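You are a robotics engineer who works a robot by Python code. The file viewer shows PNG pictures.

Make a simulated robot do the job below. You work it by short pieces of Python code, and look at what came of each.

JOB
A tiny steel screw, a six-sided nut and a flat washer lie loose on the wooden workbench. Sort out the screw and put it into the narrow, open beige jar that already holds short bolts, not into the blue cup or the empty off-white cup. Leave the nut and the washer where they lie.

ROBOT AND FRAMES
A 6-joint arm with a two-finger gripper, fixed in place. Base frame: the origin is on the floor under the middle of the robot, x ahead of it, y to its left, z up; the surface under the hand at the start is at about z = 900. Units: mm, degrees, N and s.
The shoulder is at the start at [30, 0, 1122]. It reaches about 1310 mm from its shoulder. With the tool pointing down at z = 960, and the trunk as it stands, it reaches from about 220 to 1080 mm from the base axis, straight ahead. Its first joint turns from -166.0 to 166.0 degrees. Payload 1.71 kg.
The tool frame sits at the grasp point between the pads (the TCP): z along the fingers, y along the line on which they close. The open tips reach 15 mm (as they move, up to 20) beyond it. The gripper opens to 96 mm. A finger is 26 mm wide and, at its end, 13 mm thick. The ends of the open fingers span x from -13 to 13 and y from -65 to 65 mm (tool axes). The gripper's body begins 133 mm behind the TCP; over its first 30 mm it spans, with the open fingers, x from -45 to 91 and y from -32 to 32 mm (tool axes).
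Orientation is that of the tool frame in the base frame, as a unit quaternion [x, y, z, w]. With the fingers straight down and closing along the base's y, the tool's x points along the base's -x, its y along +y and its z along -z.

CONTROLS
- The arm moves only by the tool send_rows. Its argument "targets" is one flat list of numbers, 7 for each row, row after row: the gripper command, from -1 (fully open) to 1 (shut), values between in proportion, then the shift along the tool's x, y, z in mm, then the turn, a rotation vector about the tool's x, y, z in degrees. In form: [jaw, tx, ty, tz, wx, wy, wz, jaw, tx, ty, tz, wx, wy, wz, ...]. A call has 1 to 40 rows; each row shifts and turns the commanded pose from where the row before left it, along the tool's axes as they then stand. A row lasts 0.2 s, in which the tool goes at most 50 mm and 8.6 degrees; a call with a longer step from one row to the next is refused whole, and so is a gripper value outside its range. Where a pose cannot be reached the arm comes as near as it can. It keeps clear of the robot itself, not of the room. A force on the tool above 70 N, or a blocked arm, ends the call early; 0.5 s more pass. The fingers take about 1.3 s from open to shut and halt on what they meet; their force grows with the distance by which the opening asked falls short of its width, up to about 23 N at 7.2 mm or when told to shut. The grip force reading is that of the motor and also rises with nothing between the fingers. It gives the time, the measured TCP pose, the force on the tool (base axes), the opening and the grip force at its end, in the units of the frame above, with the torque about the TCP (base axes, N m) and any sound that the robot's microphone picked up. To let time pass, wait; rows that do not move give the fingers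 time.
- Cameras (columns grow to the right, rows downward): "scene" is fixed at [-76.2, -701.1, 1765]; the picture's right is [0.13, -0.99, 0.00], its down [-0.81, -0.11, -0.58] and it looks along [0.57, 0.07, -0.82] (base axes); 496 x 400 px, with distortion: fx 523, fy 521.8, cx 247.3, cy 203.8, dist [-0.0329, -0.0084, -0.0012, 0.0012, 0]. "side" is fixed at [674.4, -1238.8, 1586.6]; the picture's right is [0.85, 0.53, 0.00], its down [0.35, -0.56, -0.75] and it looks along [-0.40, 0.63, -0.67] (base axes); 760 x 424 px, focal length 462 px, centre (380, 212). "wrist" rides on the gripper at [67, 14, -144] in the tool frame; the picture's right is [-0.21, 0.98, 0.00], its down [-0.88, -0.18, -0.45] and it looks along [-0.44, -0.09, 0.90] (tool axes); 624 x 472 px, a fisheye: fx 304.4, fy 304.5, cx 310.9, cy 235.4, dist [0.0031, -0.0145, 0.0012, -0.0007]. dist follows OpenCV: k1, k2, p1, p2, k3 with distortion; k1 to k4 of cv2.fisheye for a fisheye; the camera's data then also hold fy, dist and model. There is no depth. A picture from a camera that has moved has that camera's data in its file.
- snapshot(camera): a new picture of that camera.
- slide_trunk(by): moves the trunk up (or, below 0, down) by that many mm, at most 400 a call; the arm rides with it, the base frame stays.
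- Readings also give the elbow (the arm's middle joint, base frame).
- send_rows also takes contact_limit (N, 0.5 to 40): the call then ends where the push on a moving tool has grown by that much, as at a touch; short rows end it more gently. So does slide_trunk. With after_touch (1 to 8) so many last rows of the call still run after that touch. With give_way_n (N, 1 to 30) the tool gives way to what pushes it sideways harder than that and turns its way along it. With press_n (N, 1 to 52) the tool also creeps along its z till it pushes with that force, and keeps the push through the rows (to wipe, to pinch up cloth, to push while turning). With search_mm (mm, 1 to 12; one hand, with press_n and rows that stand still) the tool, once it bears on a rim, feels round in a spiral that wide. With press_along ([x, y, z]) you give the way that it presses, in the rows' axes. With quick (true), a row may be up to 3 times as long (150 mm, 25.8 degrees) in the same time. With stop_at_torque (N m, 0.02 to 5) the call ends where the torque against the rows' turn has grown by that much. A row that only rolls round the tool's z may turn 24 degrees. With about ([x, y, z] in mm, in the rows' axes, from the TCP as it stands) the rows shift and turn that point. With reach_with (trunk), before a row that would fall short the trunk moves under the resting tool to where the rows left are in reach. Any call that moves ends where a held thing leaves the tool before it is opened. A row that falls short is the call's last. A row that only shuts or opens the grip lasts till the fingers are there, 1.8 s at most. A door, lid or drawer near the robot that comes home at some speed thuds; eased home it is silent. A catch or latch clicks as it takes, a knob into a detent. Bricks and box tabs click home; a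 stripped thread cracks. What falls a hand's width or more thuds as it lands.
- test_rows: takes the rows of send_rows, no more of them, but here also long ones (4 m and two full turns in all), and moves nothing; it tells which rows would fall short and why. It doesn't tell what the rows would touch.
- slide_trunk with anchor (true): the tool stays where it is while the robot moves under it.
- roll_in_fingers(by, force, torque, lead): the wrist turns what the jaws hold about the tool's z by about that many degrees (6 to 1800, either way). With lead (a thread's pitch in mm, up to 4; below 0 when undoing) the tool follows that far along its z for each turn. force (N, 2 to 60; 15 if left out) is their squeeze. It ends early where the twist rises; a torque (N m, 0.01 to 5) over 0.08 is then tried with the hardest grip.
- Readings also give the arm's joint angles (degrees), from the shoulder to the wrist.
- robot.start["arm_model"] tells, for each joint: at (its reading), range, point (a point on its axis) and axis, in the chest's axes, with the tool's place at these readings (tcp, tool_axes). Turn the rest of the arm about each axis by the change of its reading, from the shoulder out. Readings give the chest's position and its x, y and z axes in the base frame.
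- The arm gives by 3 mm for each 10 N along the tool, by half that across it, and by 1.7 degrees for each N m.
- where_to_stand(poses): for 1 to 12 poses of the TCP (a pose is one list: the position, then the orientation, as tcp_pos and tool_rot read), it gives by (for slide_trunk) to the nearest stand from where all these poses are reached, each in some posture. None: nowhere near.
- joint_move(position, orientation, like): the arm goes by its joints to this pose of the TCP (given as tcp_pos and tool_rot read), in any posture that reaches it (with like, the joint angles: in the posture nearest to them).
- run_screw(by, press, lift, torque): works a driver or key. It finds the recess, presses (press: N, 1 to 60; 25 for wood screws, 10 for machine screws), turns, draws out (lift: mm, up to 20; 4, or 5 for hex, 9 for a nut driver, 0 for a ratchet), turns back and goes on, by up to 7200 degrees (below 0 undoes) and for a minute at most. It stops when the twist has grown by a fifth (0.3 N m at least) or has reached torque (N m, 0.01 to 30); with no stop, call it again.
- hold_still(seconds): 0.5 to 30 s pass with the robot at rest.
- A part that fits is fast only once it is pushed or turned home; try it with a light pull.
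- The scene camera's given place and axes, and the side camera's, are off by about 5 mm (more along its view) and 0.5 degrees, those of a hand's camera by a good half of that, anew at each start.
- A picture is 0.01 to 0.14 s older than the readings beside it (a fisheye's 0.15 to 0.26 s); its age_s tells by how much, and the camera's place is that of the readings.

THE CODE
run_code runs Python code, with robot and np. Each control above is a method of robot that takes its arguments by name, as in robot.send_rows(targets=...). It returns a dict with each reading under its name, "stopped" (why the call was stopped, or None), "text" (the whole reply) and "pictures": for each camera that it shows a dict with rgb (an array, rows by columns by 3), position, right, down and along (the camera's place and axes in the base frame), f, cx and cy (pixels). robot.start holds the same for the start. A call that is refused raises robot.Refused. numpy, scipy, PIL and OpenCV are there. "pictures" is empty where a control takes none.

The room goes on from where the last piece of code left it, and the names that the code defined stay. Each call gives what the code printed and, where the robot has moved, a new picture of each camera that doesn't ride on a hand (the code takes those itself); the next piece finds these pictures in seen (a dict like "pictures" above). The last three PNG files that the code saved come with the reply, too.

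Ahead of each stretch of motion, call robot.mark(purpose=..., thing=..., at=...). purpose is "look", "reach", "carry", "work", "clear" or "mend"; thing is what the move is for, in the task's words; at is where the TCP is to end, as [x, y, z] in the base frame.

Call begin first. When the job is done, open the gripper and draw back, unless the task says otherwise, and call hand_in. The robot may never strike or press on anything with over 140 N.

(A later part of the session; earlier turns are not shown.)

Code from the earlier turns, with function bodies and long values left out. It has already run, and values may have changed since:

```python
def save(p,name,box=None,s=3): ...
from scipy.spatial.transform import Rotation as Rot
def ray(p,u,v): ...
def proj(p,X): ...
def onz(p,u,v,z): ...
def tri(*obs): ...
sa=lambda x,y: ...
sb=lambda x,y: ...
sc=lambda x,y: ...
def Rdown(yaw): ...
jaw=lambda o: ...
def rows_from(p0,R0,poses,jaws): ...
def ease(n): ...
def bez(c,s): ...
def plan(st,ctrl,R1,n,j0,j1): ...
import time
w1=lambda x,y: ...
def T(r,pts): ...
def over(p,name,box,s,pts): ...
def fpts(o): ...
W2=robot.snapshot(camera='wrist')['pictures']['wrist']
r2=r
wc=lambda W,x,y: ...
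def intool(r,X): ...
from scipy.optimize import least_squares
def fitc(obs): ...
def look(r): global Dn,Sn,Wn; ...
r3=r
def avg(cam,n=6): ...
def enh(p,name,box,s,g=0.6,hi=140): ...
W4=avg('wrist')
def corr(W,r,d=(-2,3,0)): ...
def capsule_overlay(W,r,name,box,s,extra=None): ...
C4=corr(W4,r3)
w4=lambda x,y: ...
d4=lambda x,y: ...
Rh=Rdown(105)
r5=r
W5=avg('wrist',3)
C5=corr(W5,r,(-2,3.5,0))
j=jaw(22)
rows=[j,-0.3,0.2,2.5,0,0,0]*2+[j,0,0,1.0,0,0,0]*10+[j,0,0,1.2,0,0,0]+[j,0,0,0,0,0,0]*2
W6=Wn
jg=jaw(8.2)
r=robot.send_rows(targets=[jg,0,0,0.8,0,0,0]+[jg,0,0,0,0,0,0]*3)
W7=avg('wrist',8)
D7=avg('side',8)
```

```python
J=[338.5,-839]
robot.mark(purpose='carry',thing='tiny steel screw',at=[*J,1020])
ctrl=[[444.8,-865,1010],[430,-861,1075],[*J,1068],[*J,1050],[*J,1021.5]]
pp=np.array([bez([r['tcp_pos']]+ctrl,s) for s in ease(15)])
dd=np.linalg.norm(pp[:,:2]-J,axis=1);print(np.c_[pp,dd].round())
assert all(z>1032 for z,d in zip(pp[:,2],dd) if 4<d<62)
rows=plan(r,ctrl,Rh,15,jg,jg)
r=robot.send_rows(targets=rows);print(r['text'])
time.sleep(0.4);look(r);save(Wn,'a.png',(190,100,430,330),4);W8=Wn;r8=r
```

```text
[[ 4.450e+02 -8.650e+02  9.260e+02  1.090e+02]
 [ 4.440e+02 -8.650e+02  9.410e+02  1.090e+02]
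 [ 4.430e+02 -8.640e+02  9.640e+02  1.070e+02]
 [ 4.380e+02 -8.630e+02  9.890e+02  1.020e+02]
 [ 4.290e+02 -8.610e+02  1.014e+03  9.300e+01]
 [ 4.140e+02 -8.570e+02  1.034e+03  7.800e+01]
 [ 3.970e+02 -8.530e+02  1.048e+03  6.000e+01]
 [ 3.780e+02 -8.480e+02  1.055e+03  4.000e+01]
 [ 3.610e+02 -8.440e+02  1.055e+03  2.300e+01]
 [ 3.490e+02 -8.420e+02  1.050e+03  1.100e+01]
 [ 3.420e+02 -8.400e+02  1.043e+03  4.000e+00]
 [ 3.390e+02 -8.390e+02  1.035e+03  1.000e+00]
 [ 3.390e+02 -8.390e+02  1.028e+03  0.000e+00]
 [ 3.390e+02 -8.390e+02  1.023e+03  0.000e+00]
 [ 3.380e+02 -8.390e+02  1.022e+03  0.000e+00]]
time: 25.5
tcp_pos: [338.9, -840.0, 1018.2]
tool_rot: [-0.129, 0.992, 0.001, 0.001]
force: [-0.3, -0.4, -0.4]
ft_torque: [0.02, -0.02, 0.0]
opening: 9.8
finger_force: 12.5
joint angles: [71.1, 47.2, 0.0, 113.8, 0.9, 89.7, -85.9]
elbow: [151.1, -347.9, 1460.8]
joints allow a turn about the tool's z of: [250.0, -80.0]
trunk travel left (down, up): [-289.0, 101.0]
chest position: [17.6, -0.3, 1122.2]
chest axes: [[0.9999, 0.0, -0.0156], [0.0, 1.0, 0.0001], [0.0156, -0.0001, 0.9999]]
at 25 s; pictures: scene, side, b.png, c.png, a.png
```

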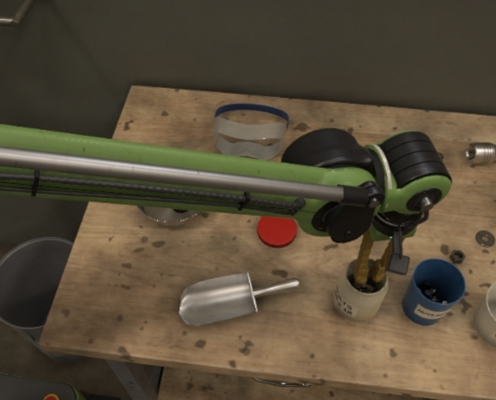

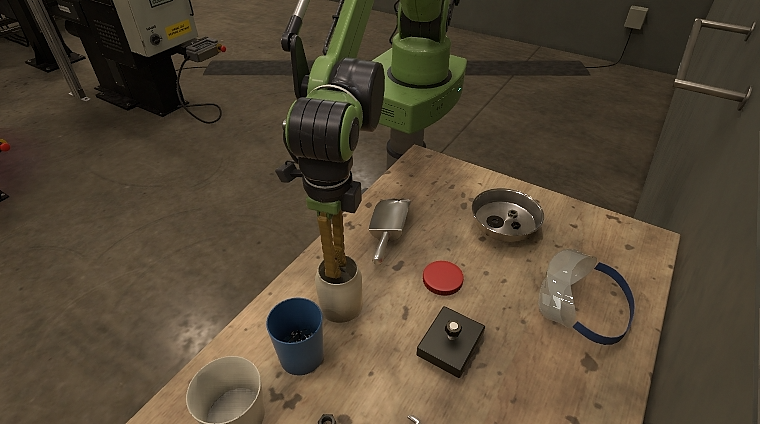

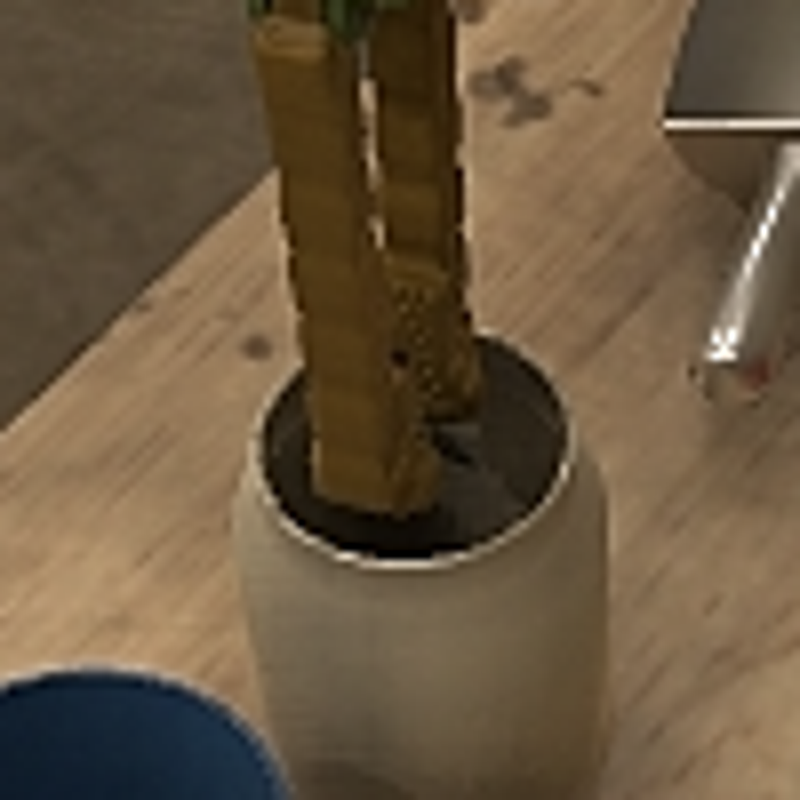

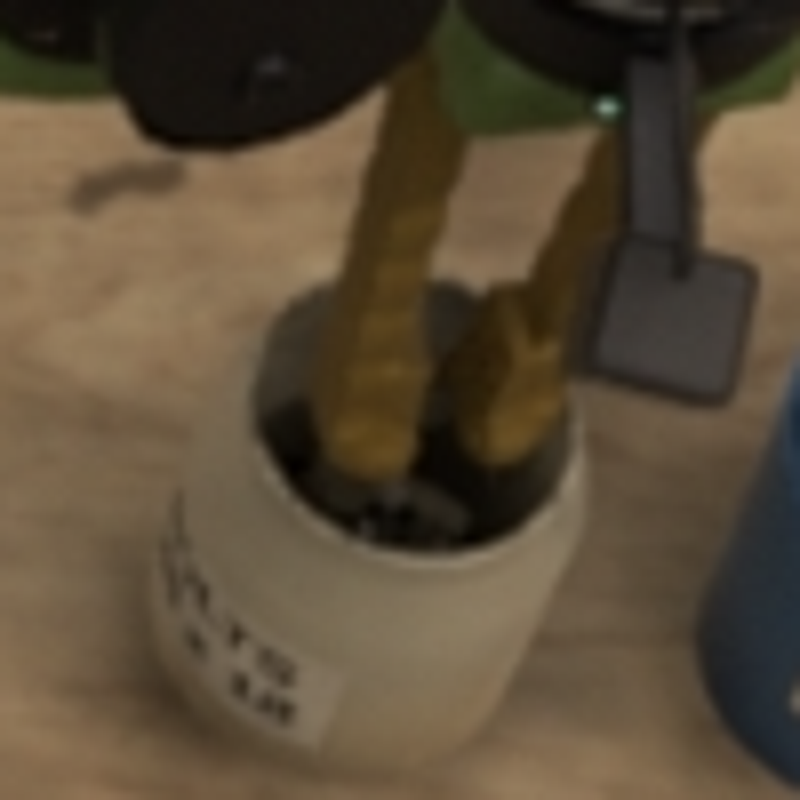

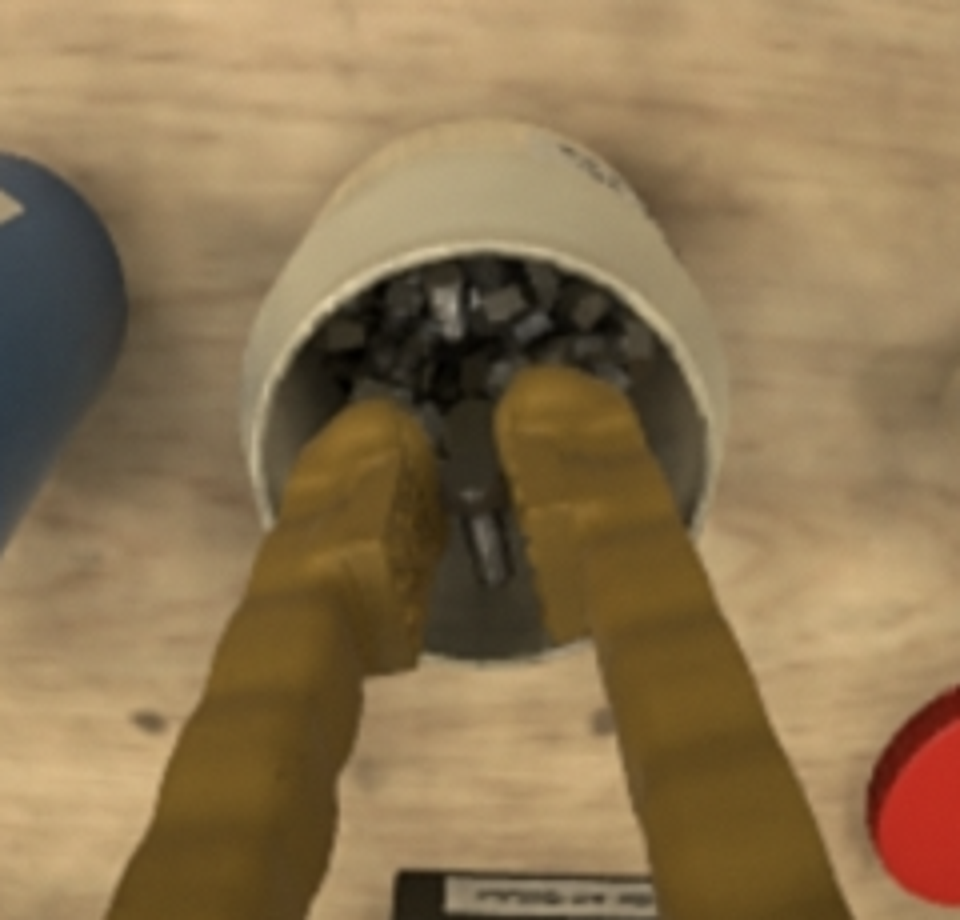

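```python
C8=corr(W8,r8,(-2,3.5,0))
print(intool(r8,W8['position']))
w8=lambda x,y:(C8,190+x/4-.5,100+y/4-.5)
o8=[w8(*q) for q in [(480,247),(380,265),(300,333),(257,440),(268,520),(430,657),(490,662),(580,650),(702,520),(714,440),(670,335),(580,267)]]
Q=np.array([onz(*o,1000)[:2] for o in o8]);s=least_squares(lambda x:np.linalg.norm(Q-x[:2],axis=1)-x[2],[340,-840,33]);print(s.x.round(1),np.abs(s.fun).max(),intool(r8,[*s.x[:2],1000]))
R8=Rot.from_quat(r8['tool_rot'])
for q in [(285,490),(262,540),(220,620),(190,730),(150,820),(110,915),(660,480),(698,550),(735,650),(770,750),(810,830),(845,915)]:
    o,d=ray(*w8(*q));o=R8.inv().apply(o-r8['tcp_pos']);d=R8.inv().apply(d)
    print(q,(o+d*(8-o[0])/d[0]).round(1))
# level of contents: far edge of the heap against the wall (radius ~35)
for ob in [(C4,170+140/4,80+230/4),(C4,170+190/4,80+325/4),(C5,662/1.5,70/1.5),(C5,645/1.5,105/1.5)]:
    print([(z,round(float(np.linalg.norm(onz(*ob,z)[:2]-s.x[:2])),1)) for z in (920,930,940,950)])
```

```text
[  69.1   14.  -144.6]
[ 338.3 -837.2   33.3] 0.6632632076701199 [-0.1  2.8 18.2]
(285, 490) [  8.  -23.2   5.4]
(262, 540) [  8.  -23.9  -9.7]
(220, 620) [  8.  -25.5 -29.2]
(190, 730) [  8.  -24.2 -50.9]
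(150, 820) [  8.  -25.1 -64.4]
(110, 915) [  8.  -25.7 -76.5]
(660, 480) [  8.   25.6 -14.5]
(698, 550) [  8.   27.1 -33.4]
(735, 650) [  8.   27.4 -53.3]
(770, 750) [  8.   27.6 -68.6]
(810, 830) [  8.   28.6 -78.8]
(845, 915) [  8.   29.1 -87.9]
[(920, 32.1), (930, 28.6), (940, 25.1), (950, 21.9)]
[(920, 31.4), (930, 27.7), (940, 24.0), (950, 20.3)]
[(920, 35.7), (930, 31.9), (940, 28.3), (950, 25.2)]
[(920, 35.0), (930, 32.5), (940, 30.4), (950, 28.7)]
at 25 s; pictures: none, as the robot has not moved
```

```python
robot.mark(purpose='carry',thing='tiny steel screw',at=[338.3,-838,981])
rows=[jg,-0.9,1.1,4,0,0,0]*2+[jg,0,0,5,0,0,0]*5+[jg,0,0,3.5,0,0,0,jg,0,0,1.5,0,0,0]
r=robot.send_rows(targets=rows,contact_limit=3);print(r['text'])
time.sleep(0.4);look(r);save(Wn,'a.png',(190,100,430,330),4);W9=Wn;r9=r
```

```text
time: 27.8
tcp_pos: [338.4, -837.1, 980.5]
tool_rot: [-0.129, 0.992, 0.001, 0.001]
force: [0.2, -0.4, -0.2]
ft_torque: [-0.01, 0.0, 0.02]
opening: 9.8
finger_force: 11.8
joint angles: [70.9, 48.9, 0.0, 117.4, 0.9, 89.6, -85.7]
elbow: [152.6, -351.5, 1451.0]
joints allow a turn about the tool's z of: [250.0, -80.0]
trunk travel left (down, up): [-289.0, 101.0]
chest position: [17.6, -0.3, 1122.2]
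chest axes: [[0.9999, 0.0, -0.0156], [0.0, 1.0, 0.0001], [0.0156, -0.0001, 0.9999]]
at 28 s; pictures: scene, side, b.png, c.png, a.png
```

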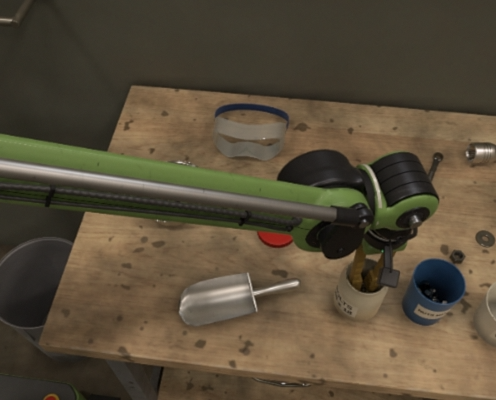

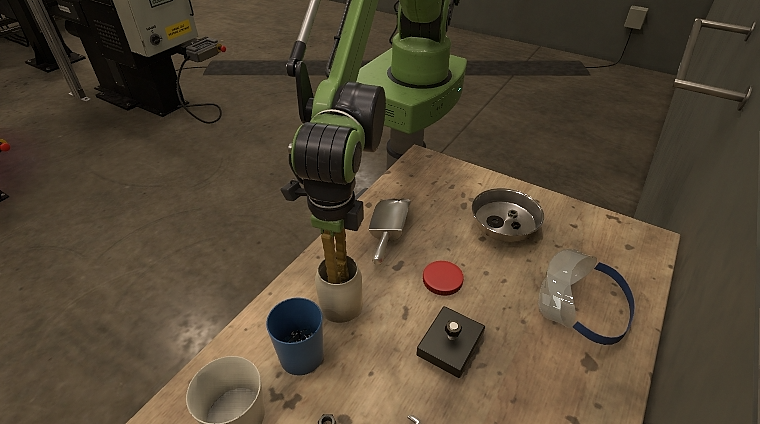

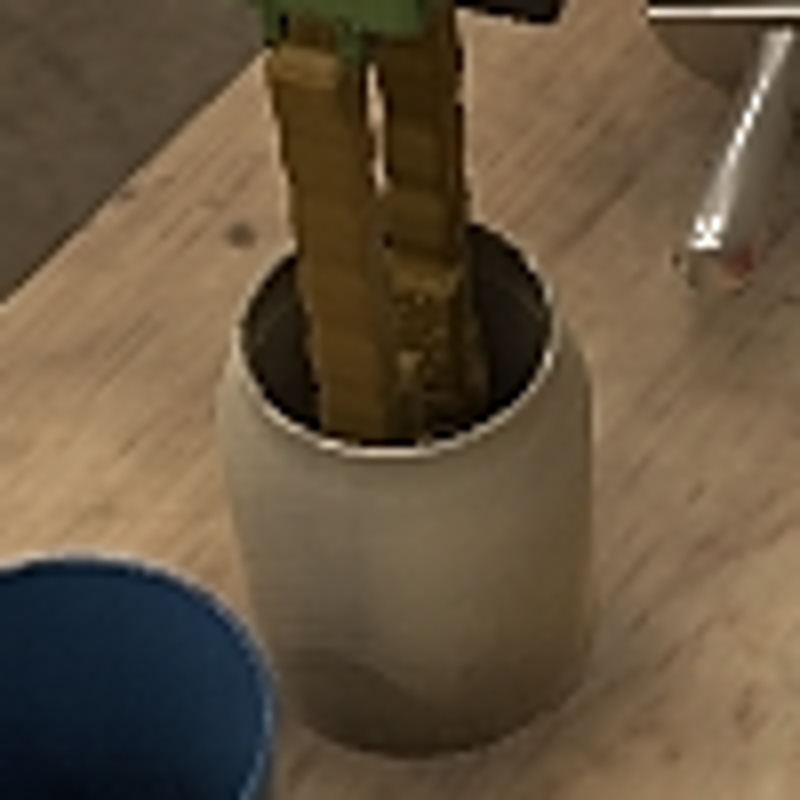

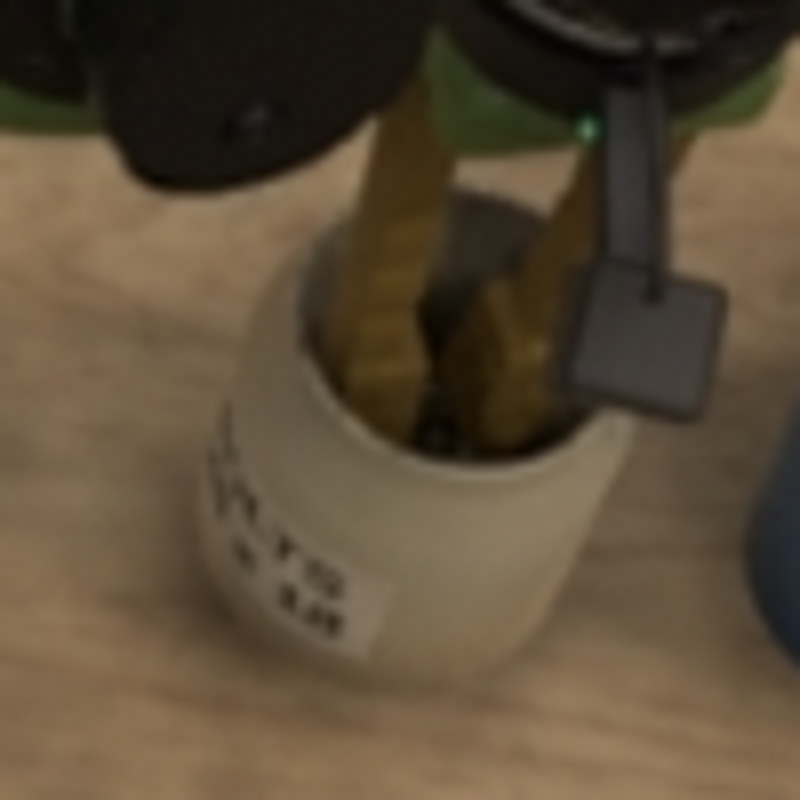

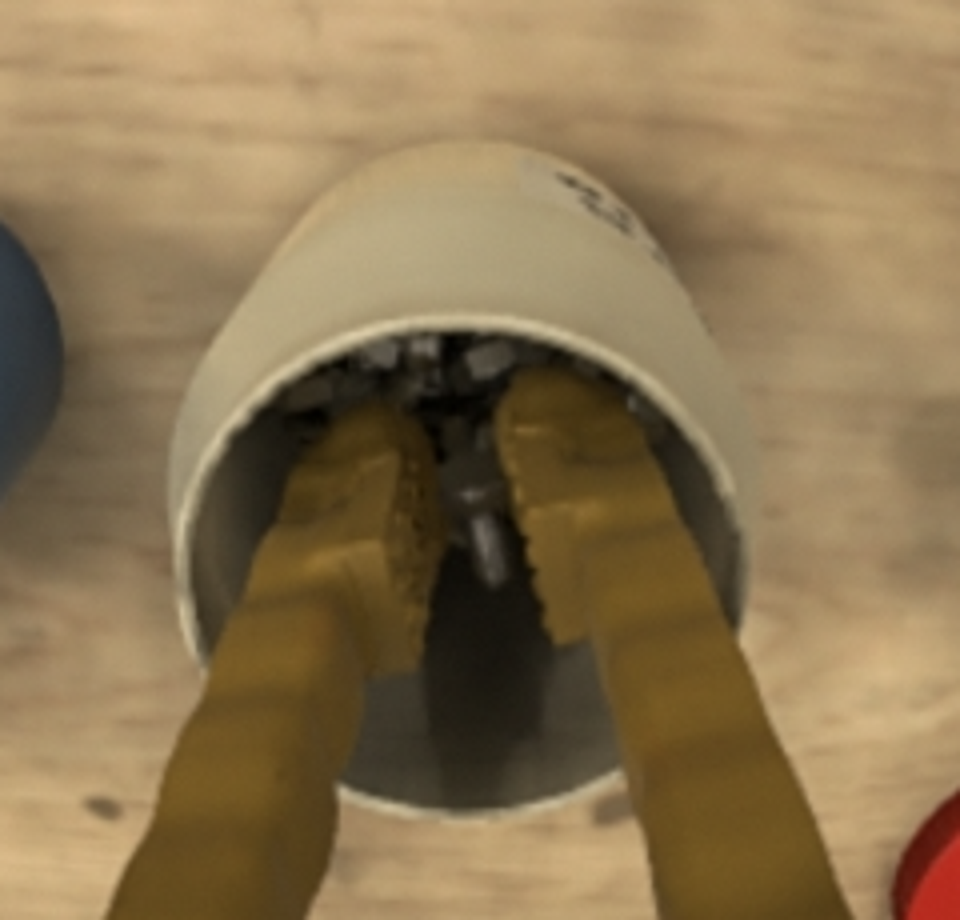

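```python
robot.mark(purpose='clear',thing='tiny steel screw',at=[338.4,-837.5,981])
jo=jaw(14.5)
r=robot.send_rows(targets=[jo,0,0,0,0,0,0]*2);print(r['text'])
time.sleep(0.4);W10=avg('wrist',3);enh(W10,'a.png',(240,150,380,300),6,0.7,170)
```

```text
time: 28.7
tcp_pos: [338.9, -837.5, 980.5]
tool_rot: [-0.132, 0.991, 0.001, 0.001]
force: [0.7, -1.1, -0.7]
mean force: [0.1, 0.22, 0.03]
ft_torque: [-0.04, -0.01, -0.01]
opening: 14.8
finger_force: 0.0
joint angles: [70.9, 49.0, 0.0, 117.3, 0.8, 89.7, -86.0]
elbow: [154.6, -353.2, 1452.1]
joints allow a turn about the tool's z of: [250.0, -80.0]
trunk travel left (down, up): [-289.0, 101.0]
chest position: [17.6, -0.4, 1122.2]
chest axes: [[0.9999, 0.0, -0.0156], [0.0, 1.0, 0.0001], [0.0156, -0.0001, 0.9999]]
at 30 s; pictures: scene, side, a.png
```

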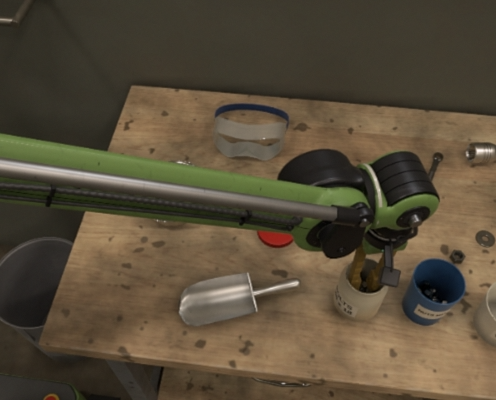

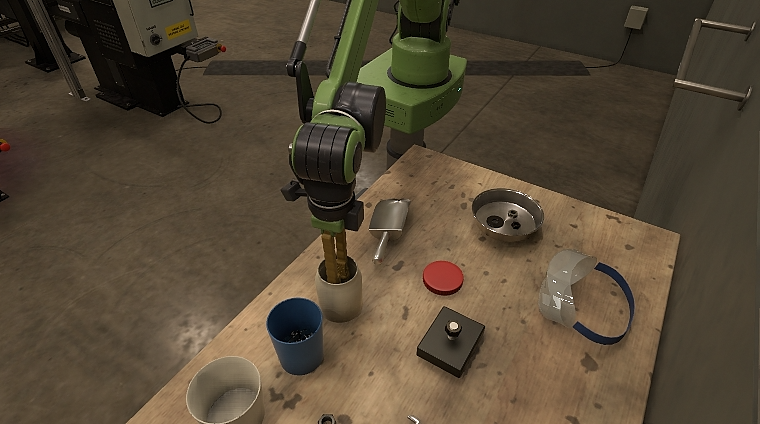

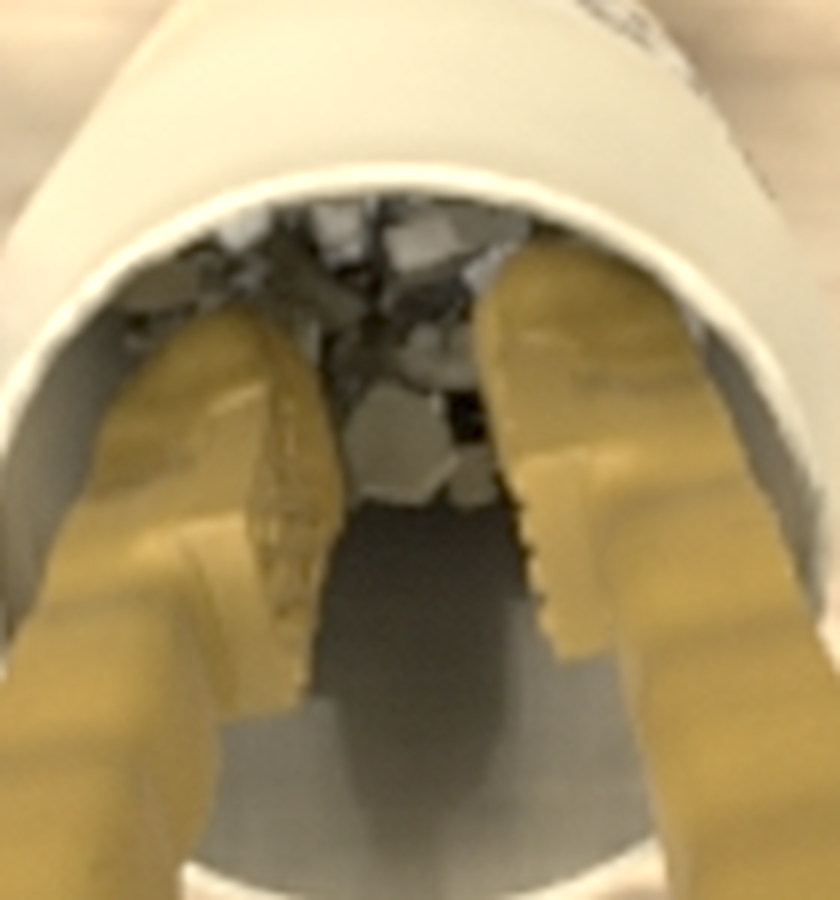

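```python
end=[385,-832,1130]
robot.mark(purpose='clear',thing='beige jar',at=end)
p0=r['tcp_pos'];R0=Rot.from_quat(r['tool_rot'])
zs=p0[2]+(end[2]-p0[2])*ease(12)
poses=[];js=[]
for z in zs:
    k=np.clip((z-1040)/90,0,1)**2
    poses.append(([p0[0]+(end[0]-p0[0])*k,p0[1]+(end[1]-p0[1])*k,z],R0)); js.append(jo if z<1065 else -1)
r=robot.send_rows(targets=rows_from(p0,R0,poses,js));print(r['text'])
time.sleep(0.5);W11=avg('wrist',6)
u,v=proj(W11,[338,-837,960])[0].astype(int)
enh(W11,'a.png',(u-50,v-50,u+50,v+50),9,0.7,170);save(W11,'b.png',None,2)
enh(W4,'c.png',(165,100,265,200),9,0.7,170)
```

```text
time: 33.7
tcp_pos: [385.7, -831.0, 1129.5]
tool_rot: [-0.132, 0.991, -0.002, -0.001]
force: [-0.9, -0.2, -0.2]
ft_torque: [0.01, -0.01, 0.01]
opening: 95.6
finger_force: 0.0
joint angles: [68.0, 43.6, 0.0, 102.0, 0.7, 89.5, -83.2]
elbow: [159.0, -319.3, 1481.2]
joints allow a turn about the tool's z of: [250.0, -90.0]
trunk travel left (down, up): [-289.0, 101.0]
chest position: [17.6, -0.4, 1122.2]
chest axes: [[0.9999, 0.0, -0.0156], [0.0, 1.0, 0.0001], [0.0156, -0.0001, 0.9999]]
at 34 s; pictures: scene, side, a.png, b.png, c.png
```

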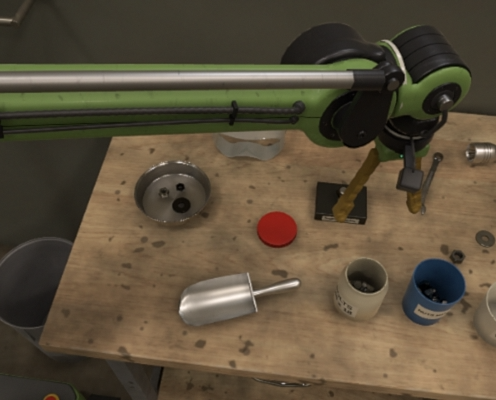

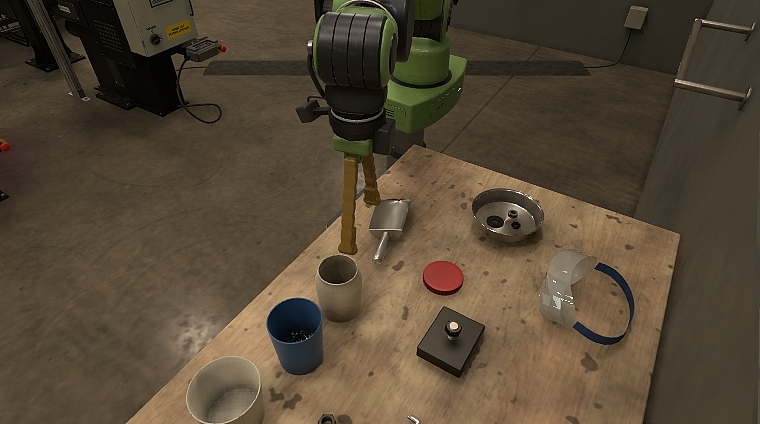

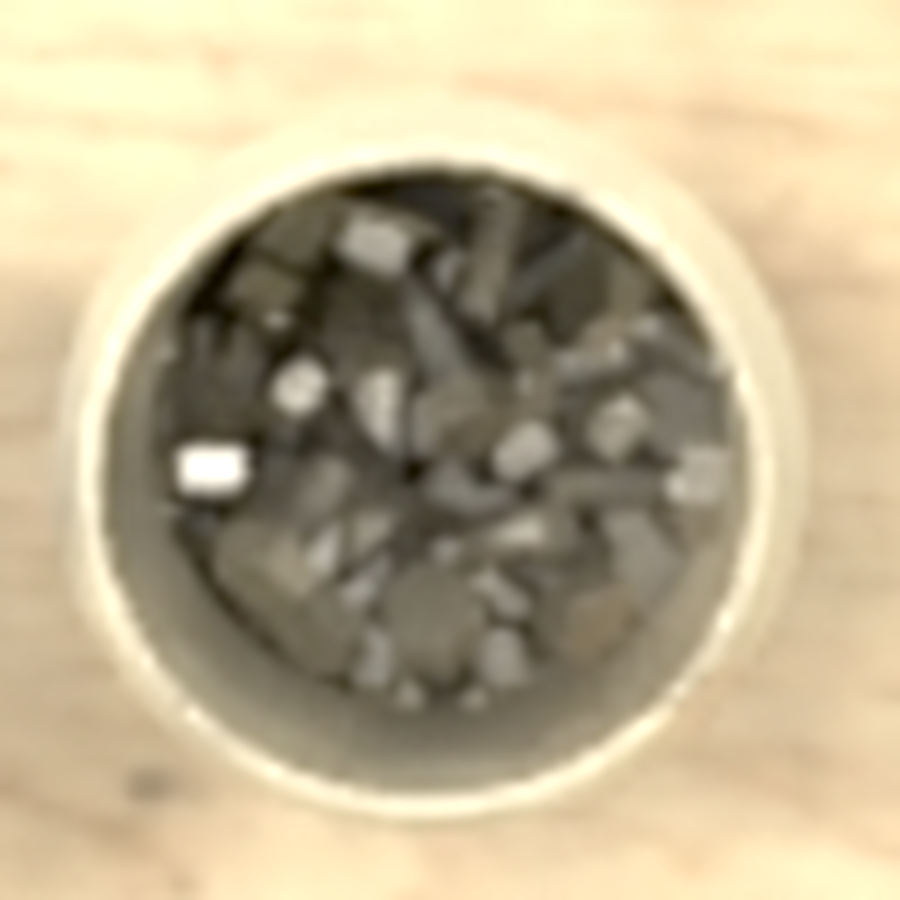

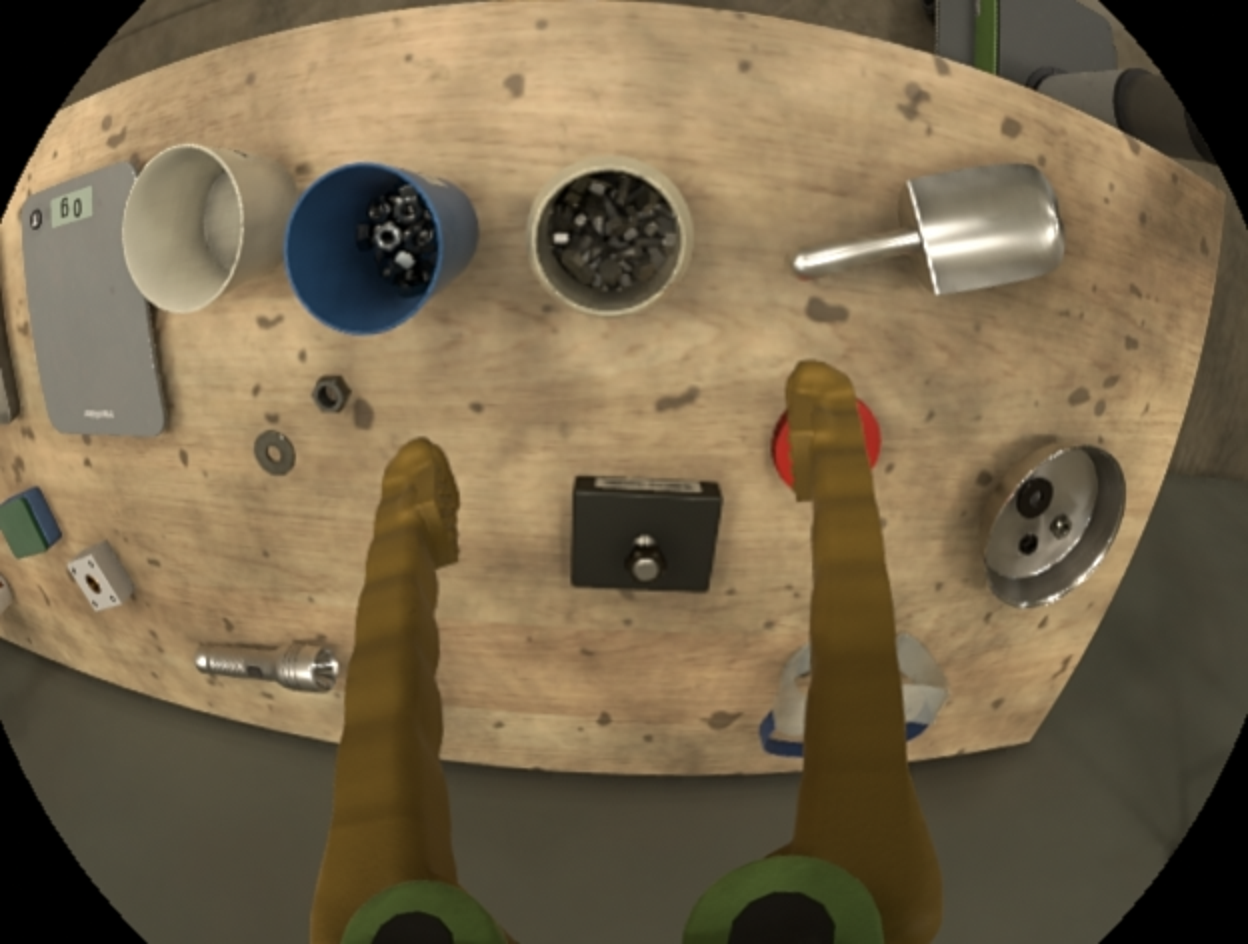

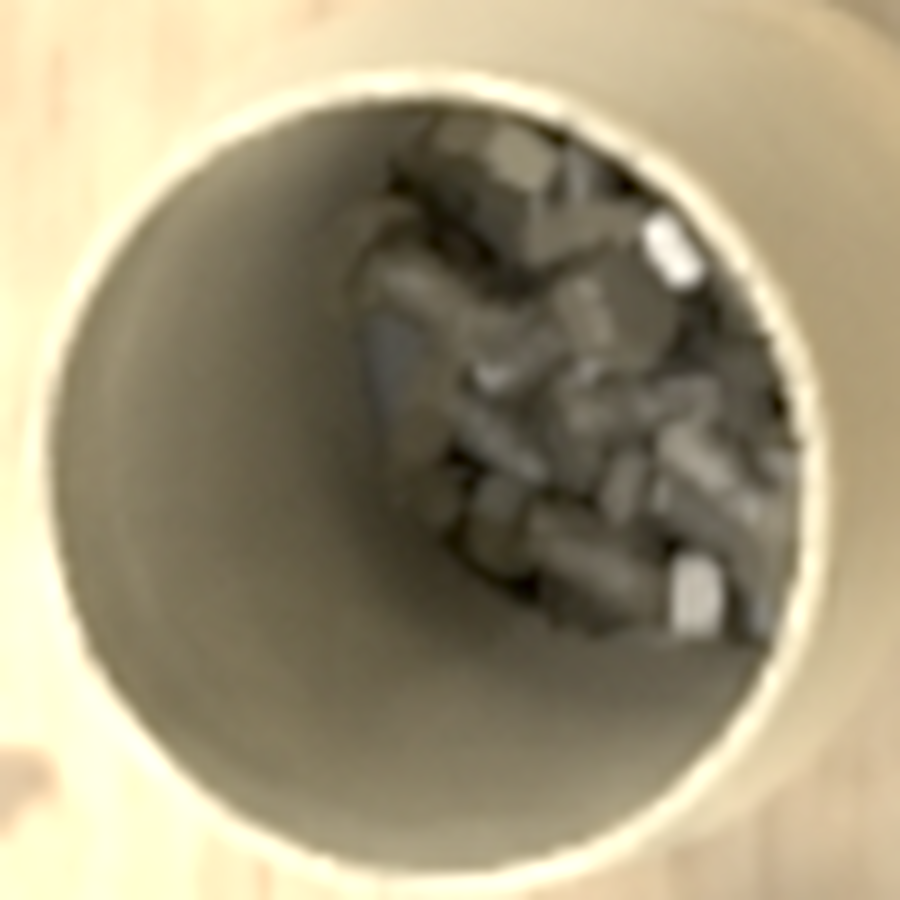

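Request:
hand_in()

```text
Handed in.
```

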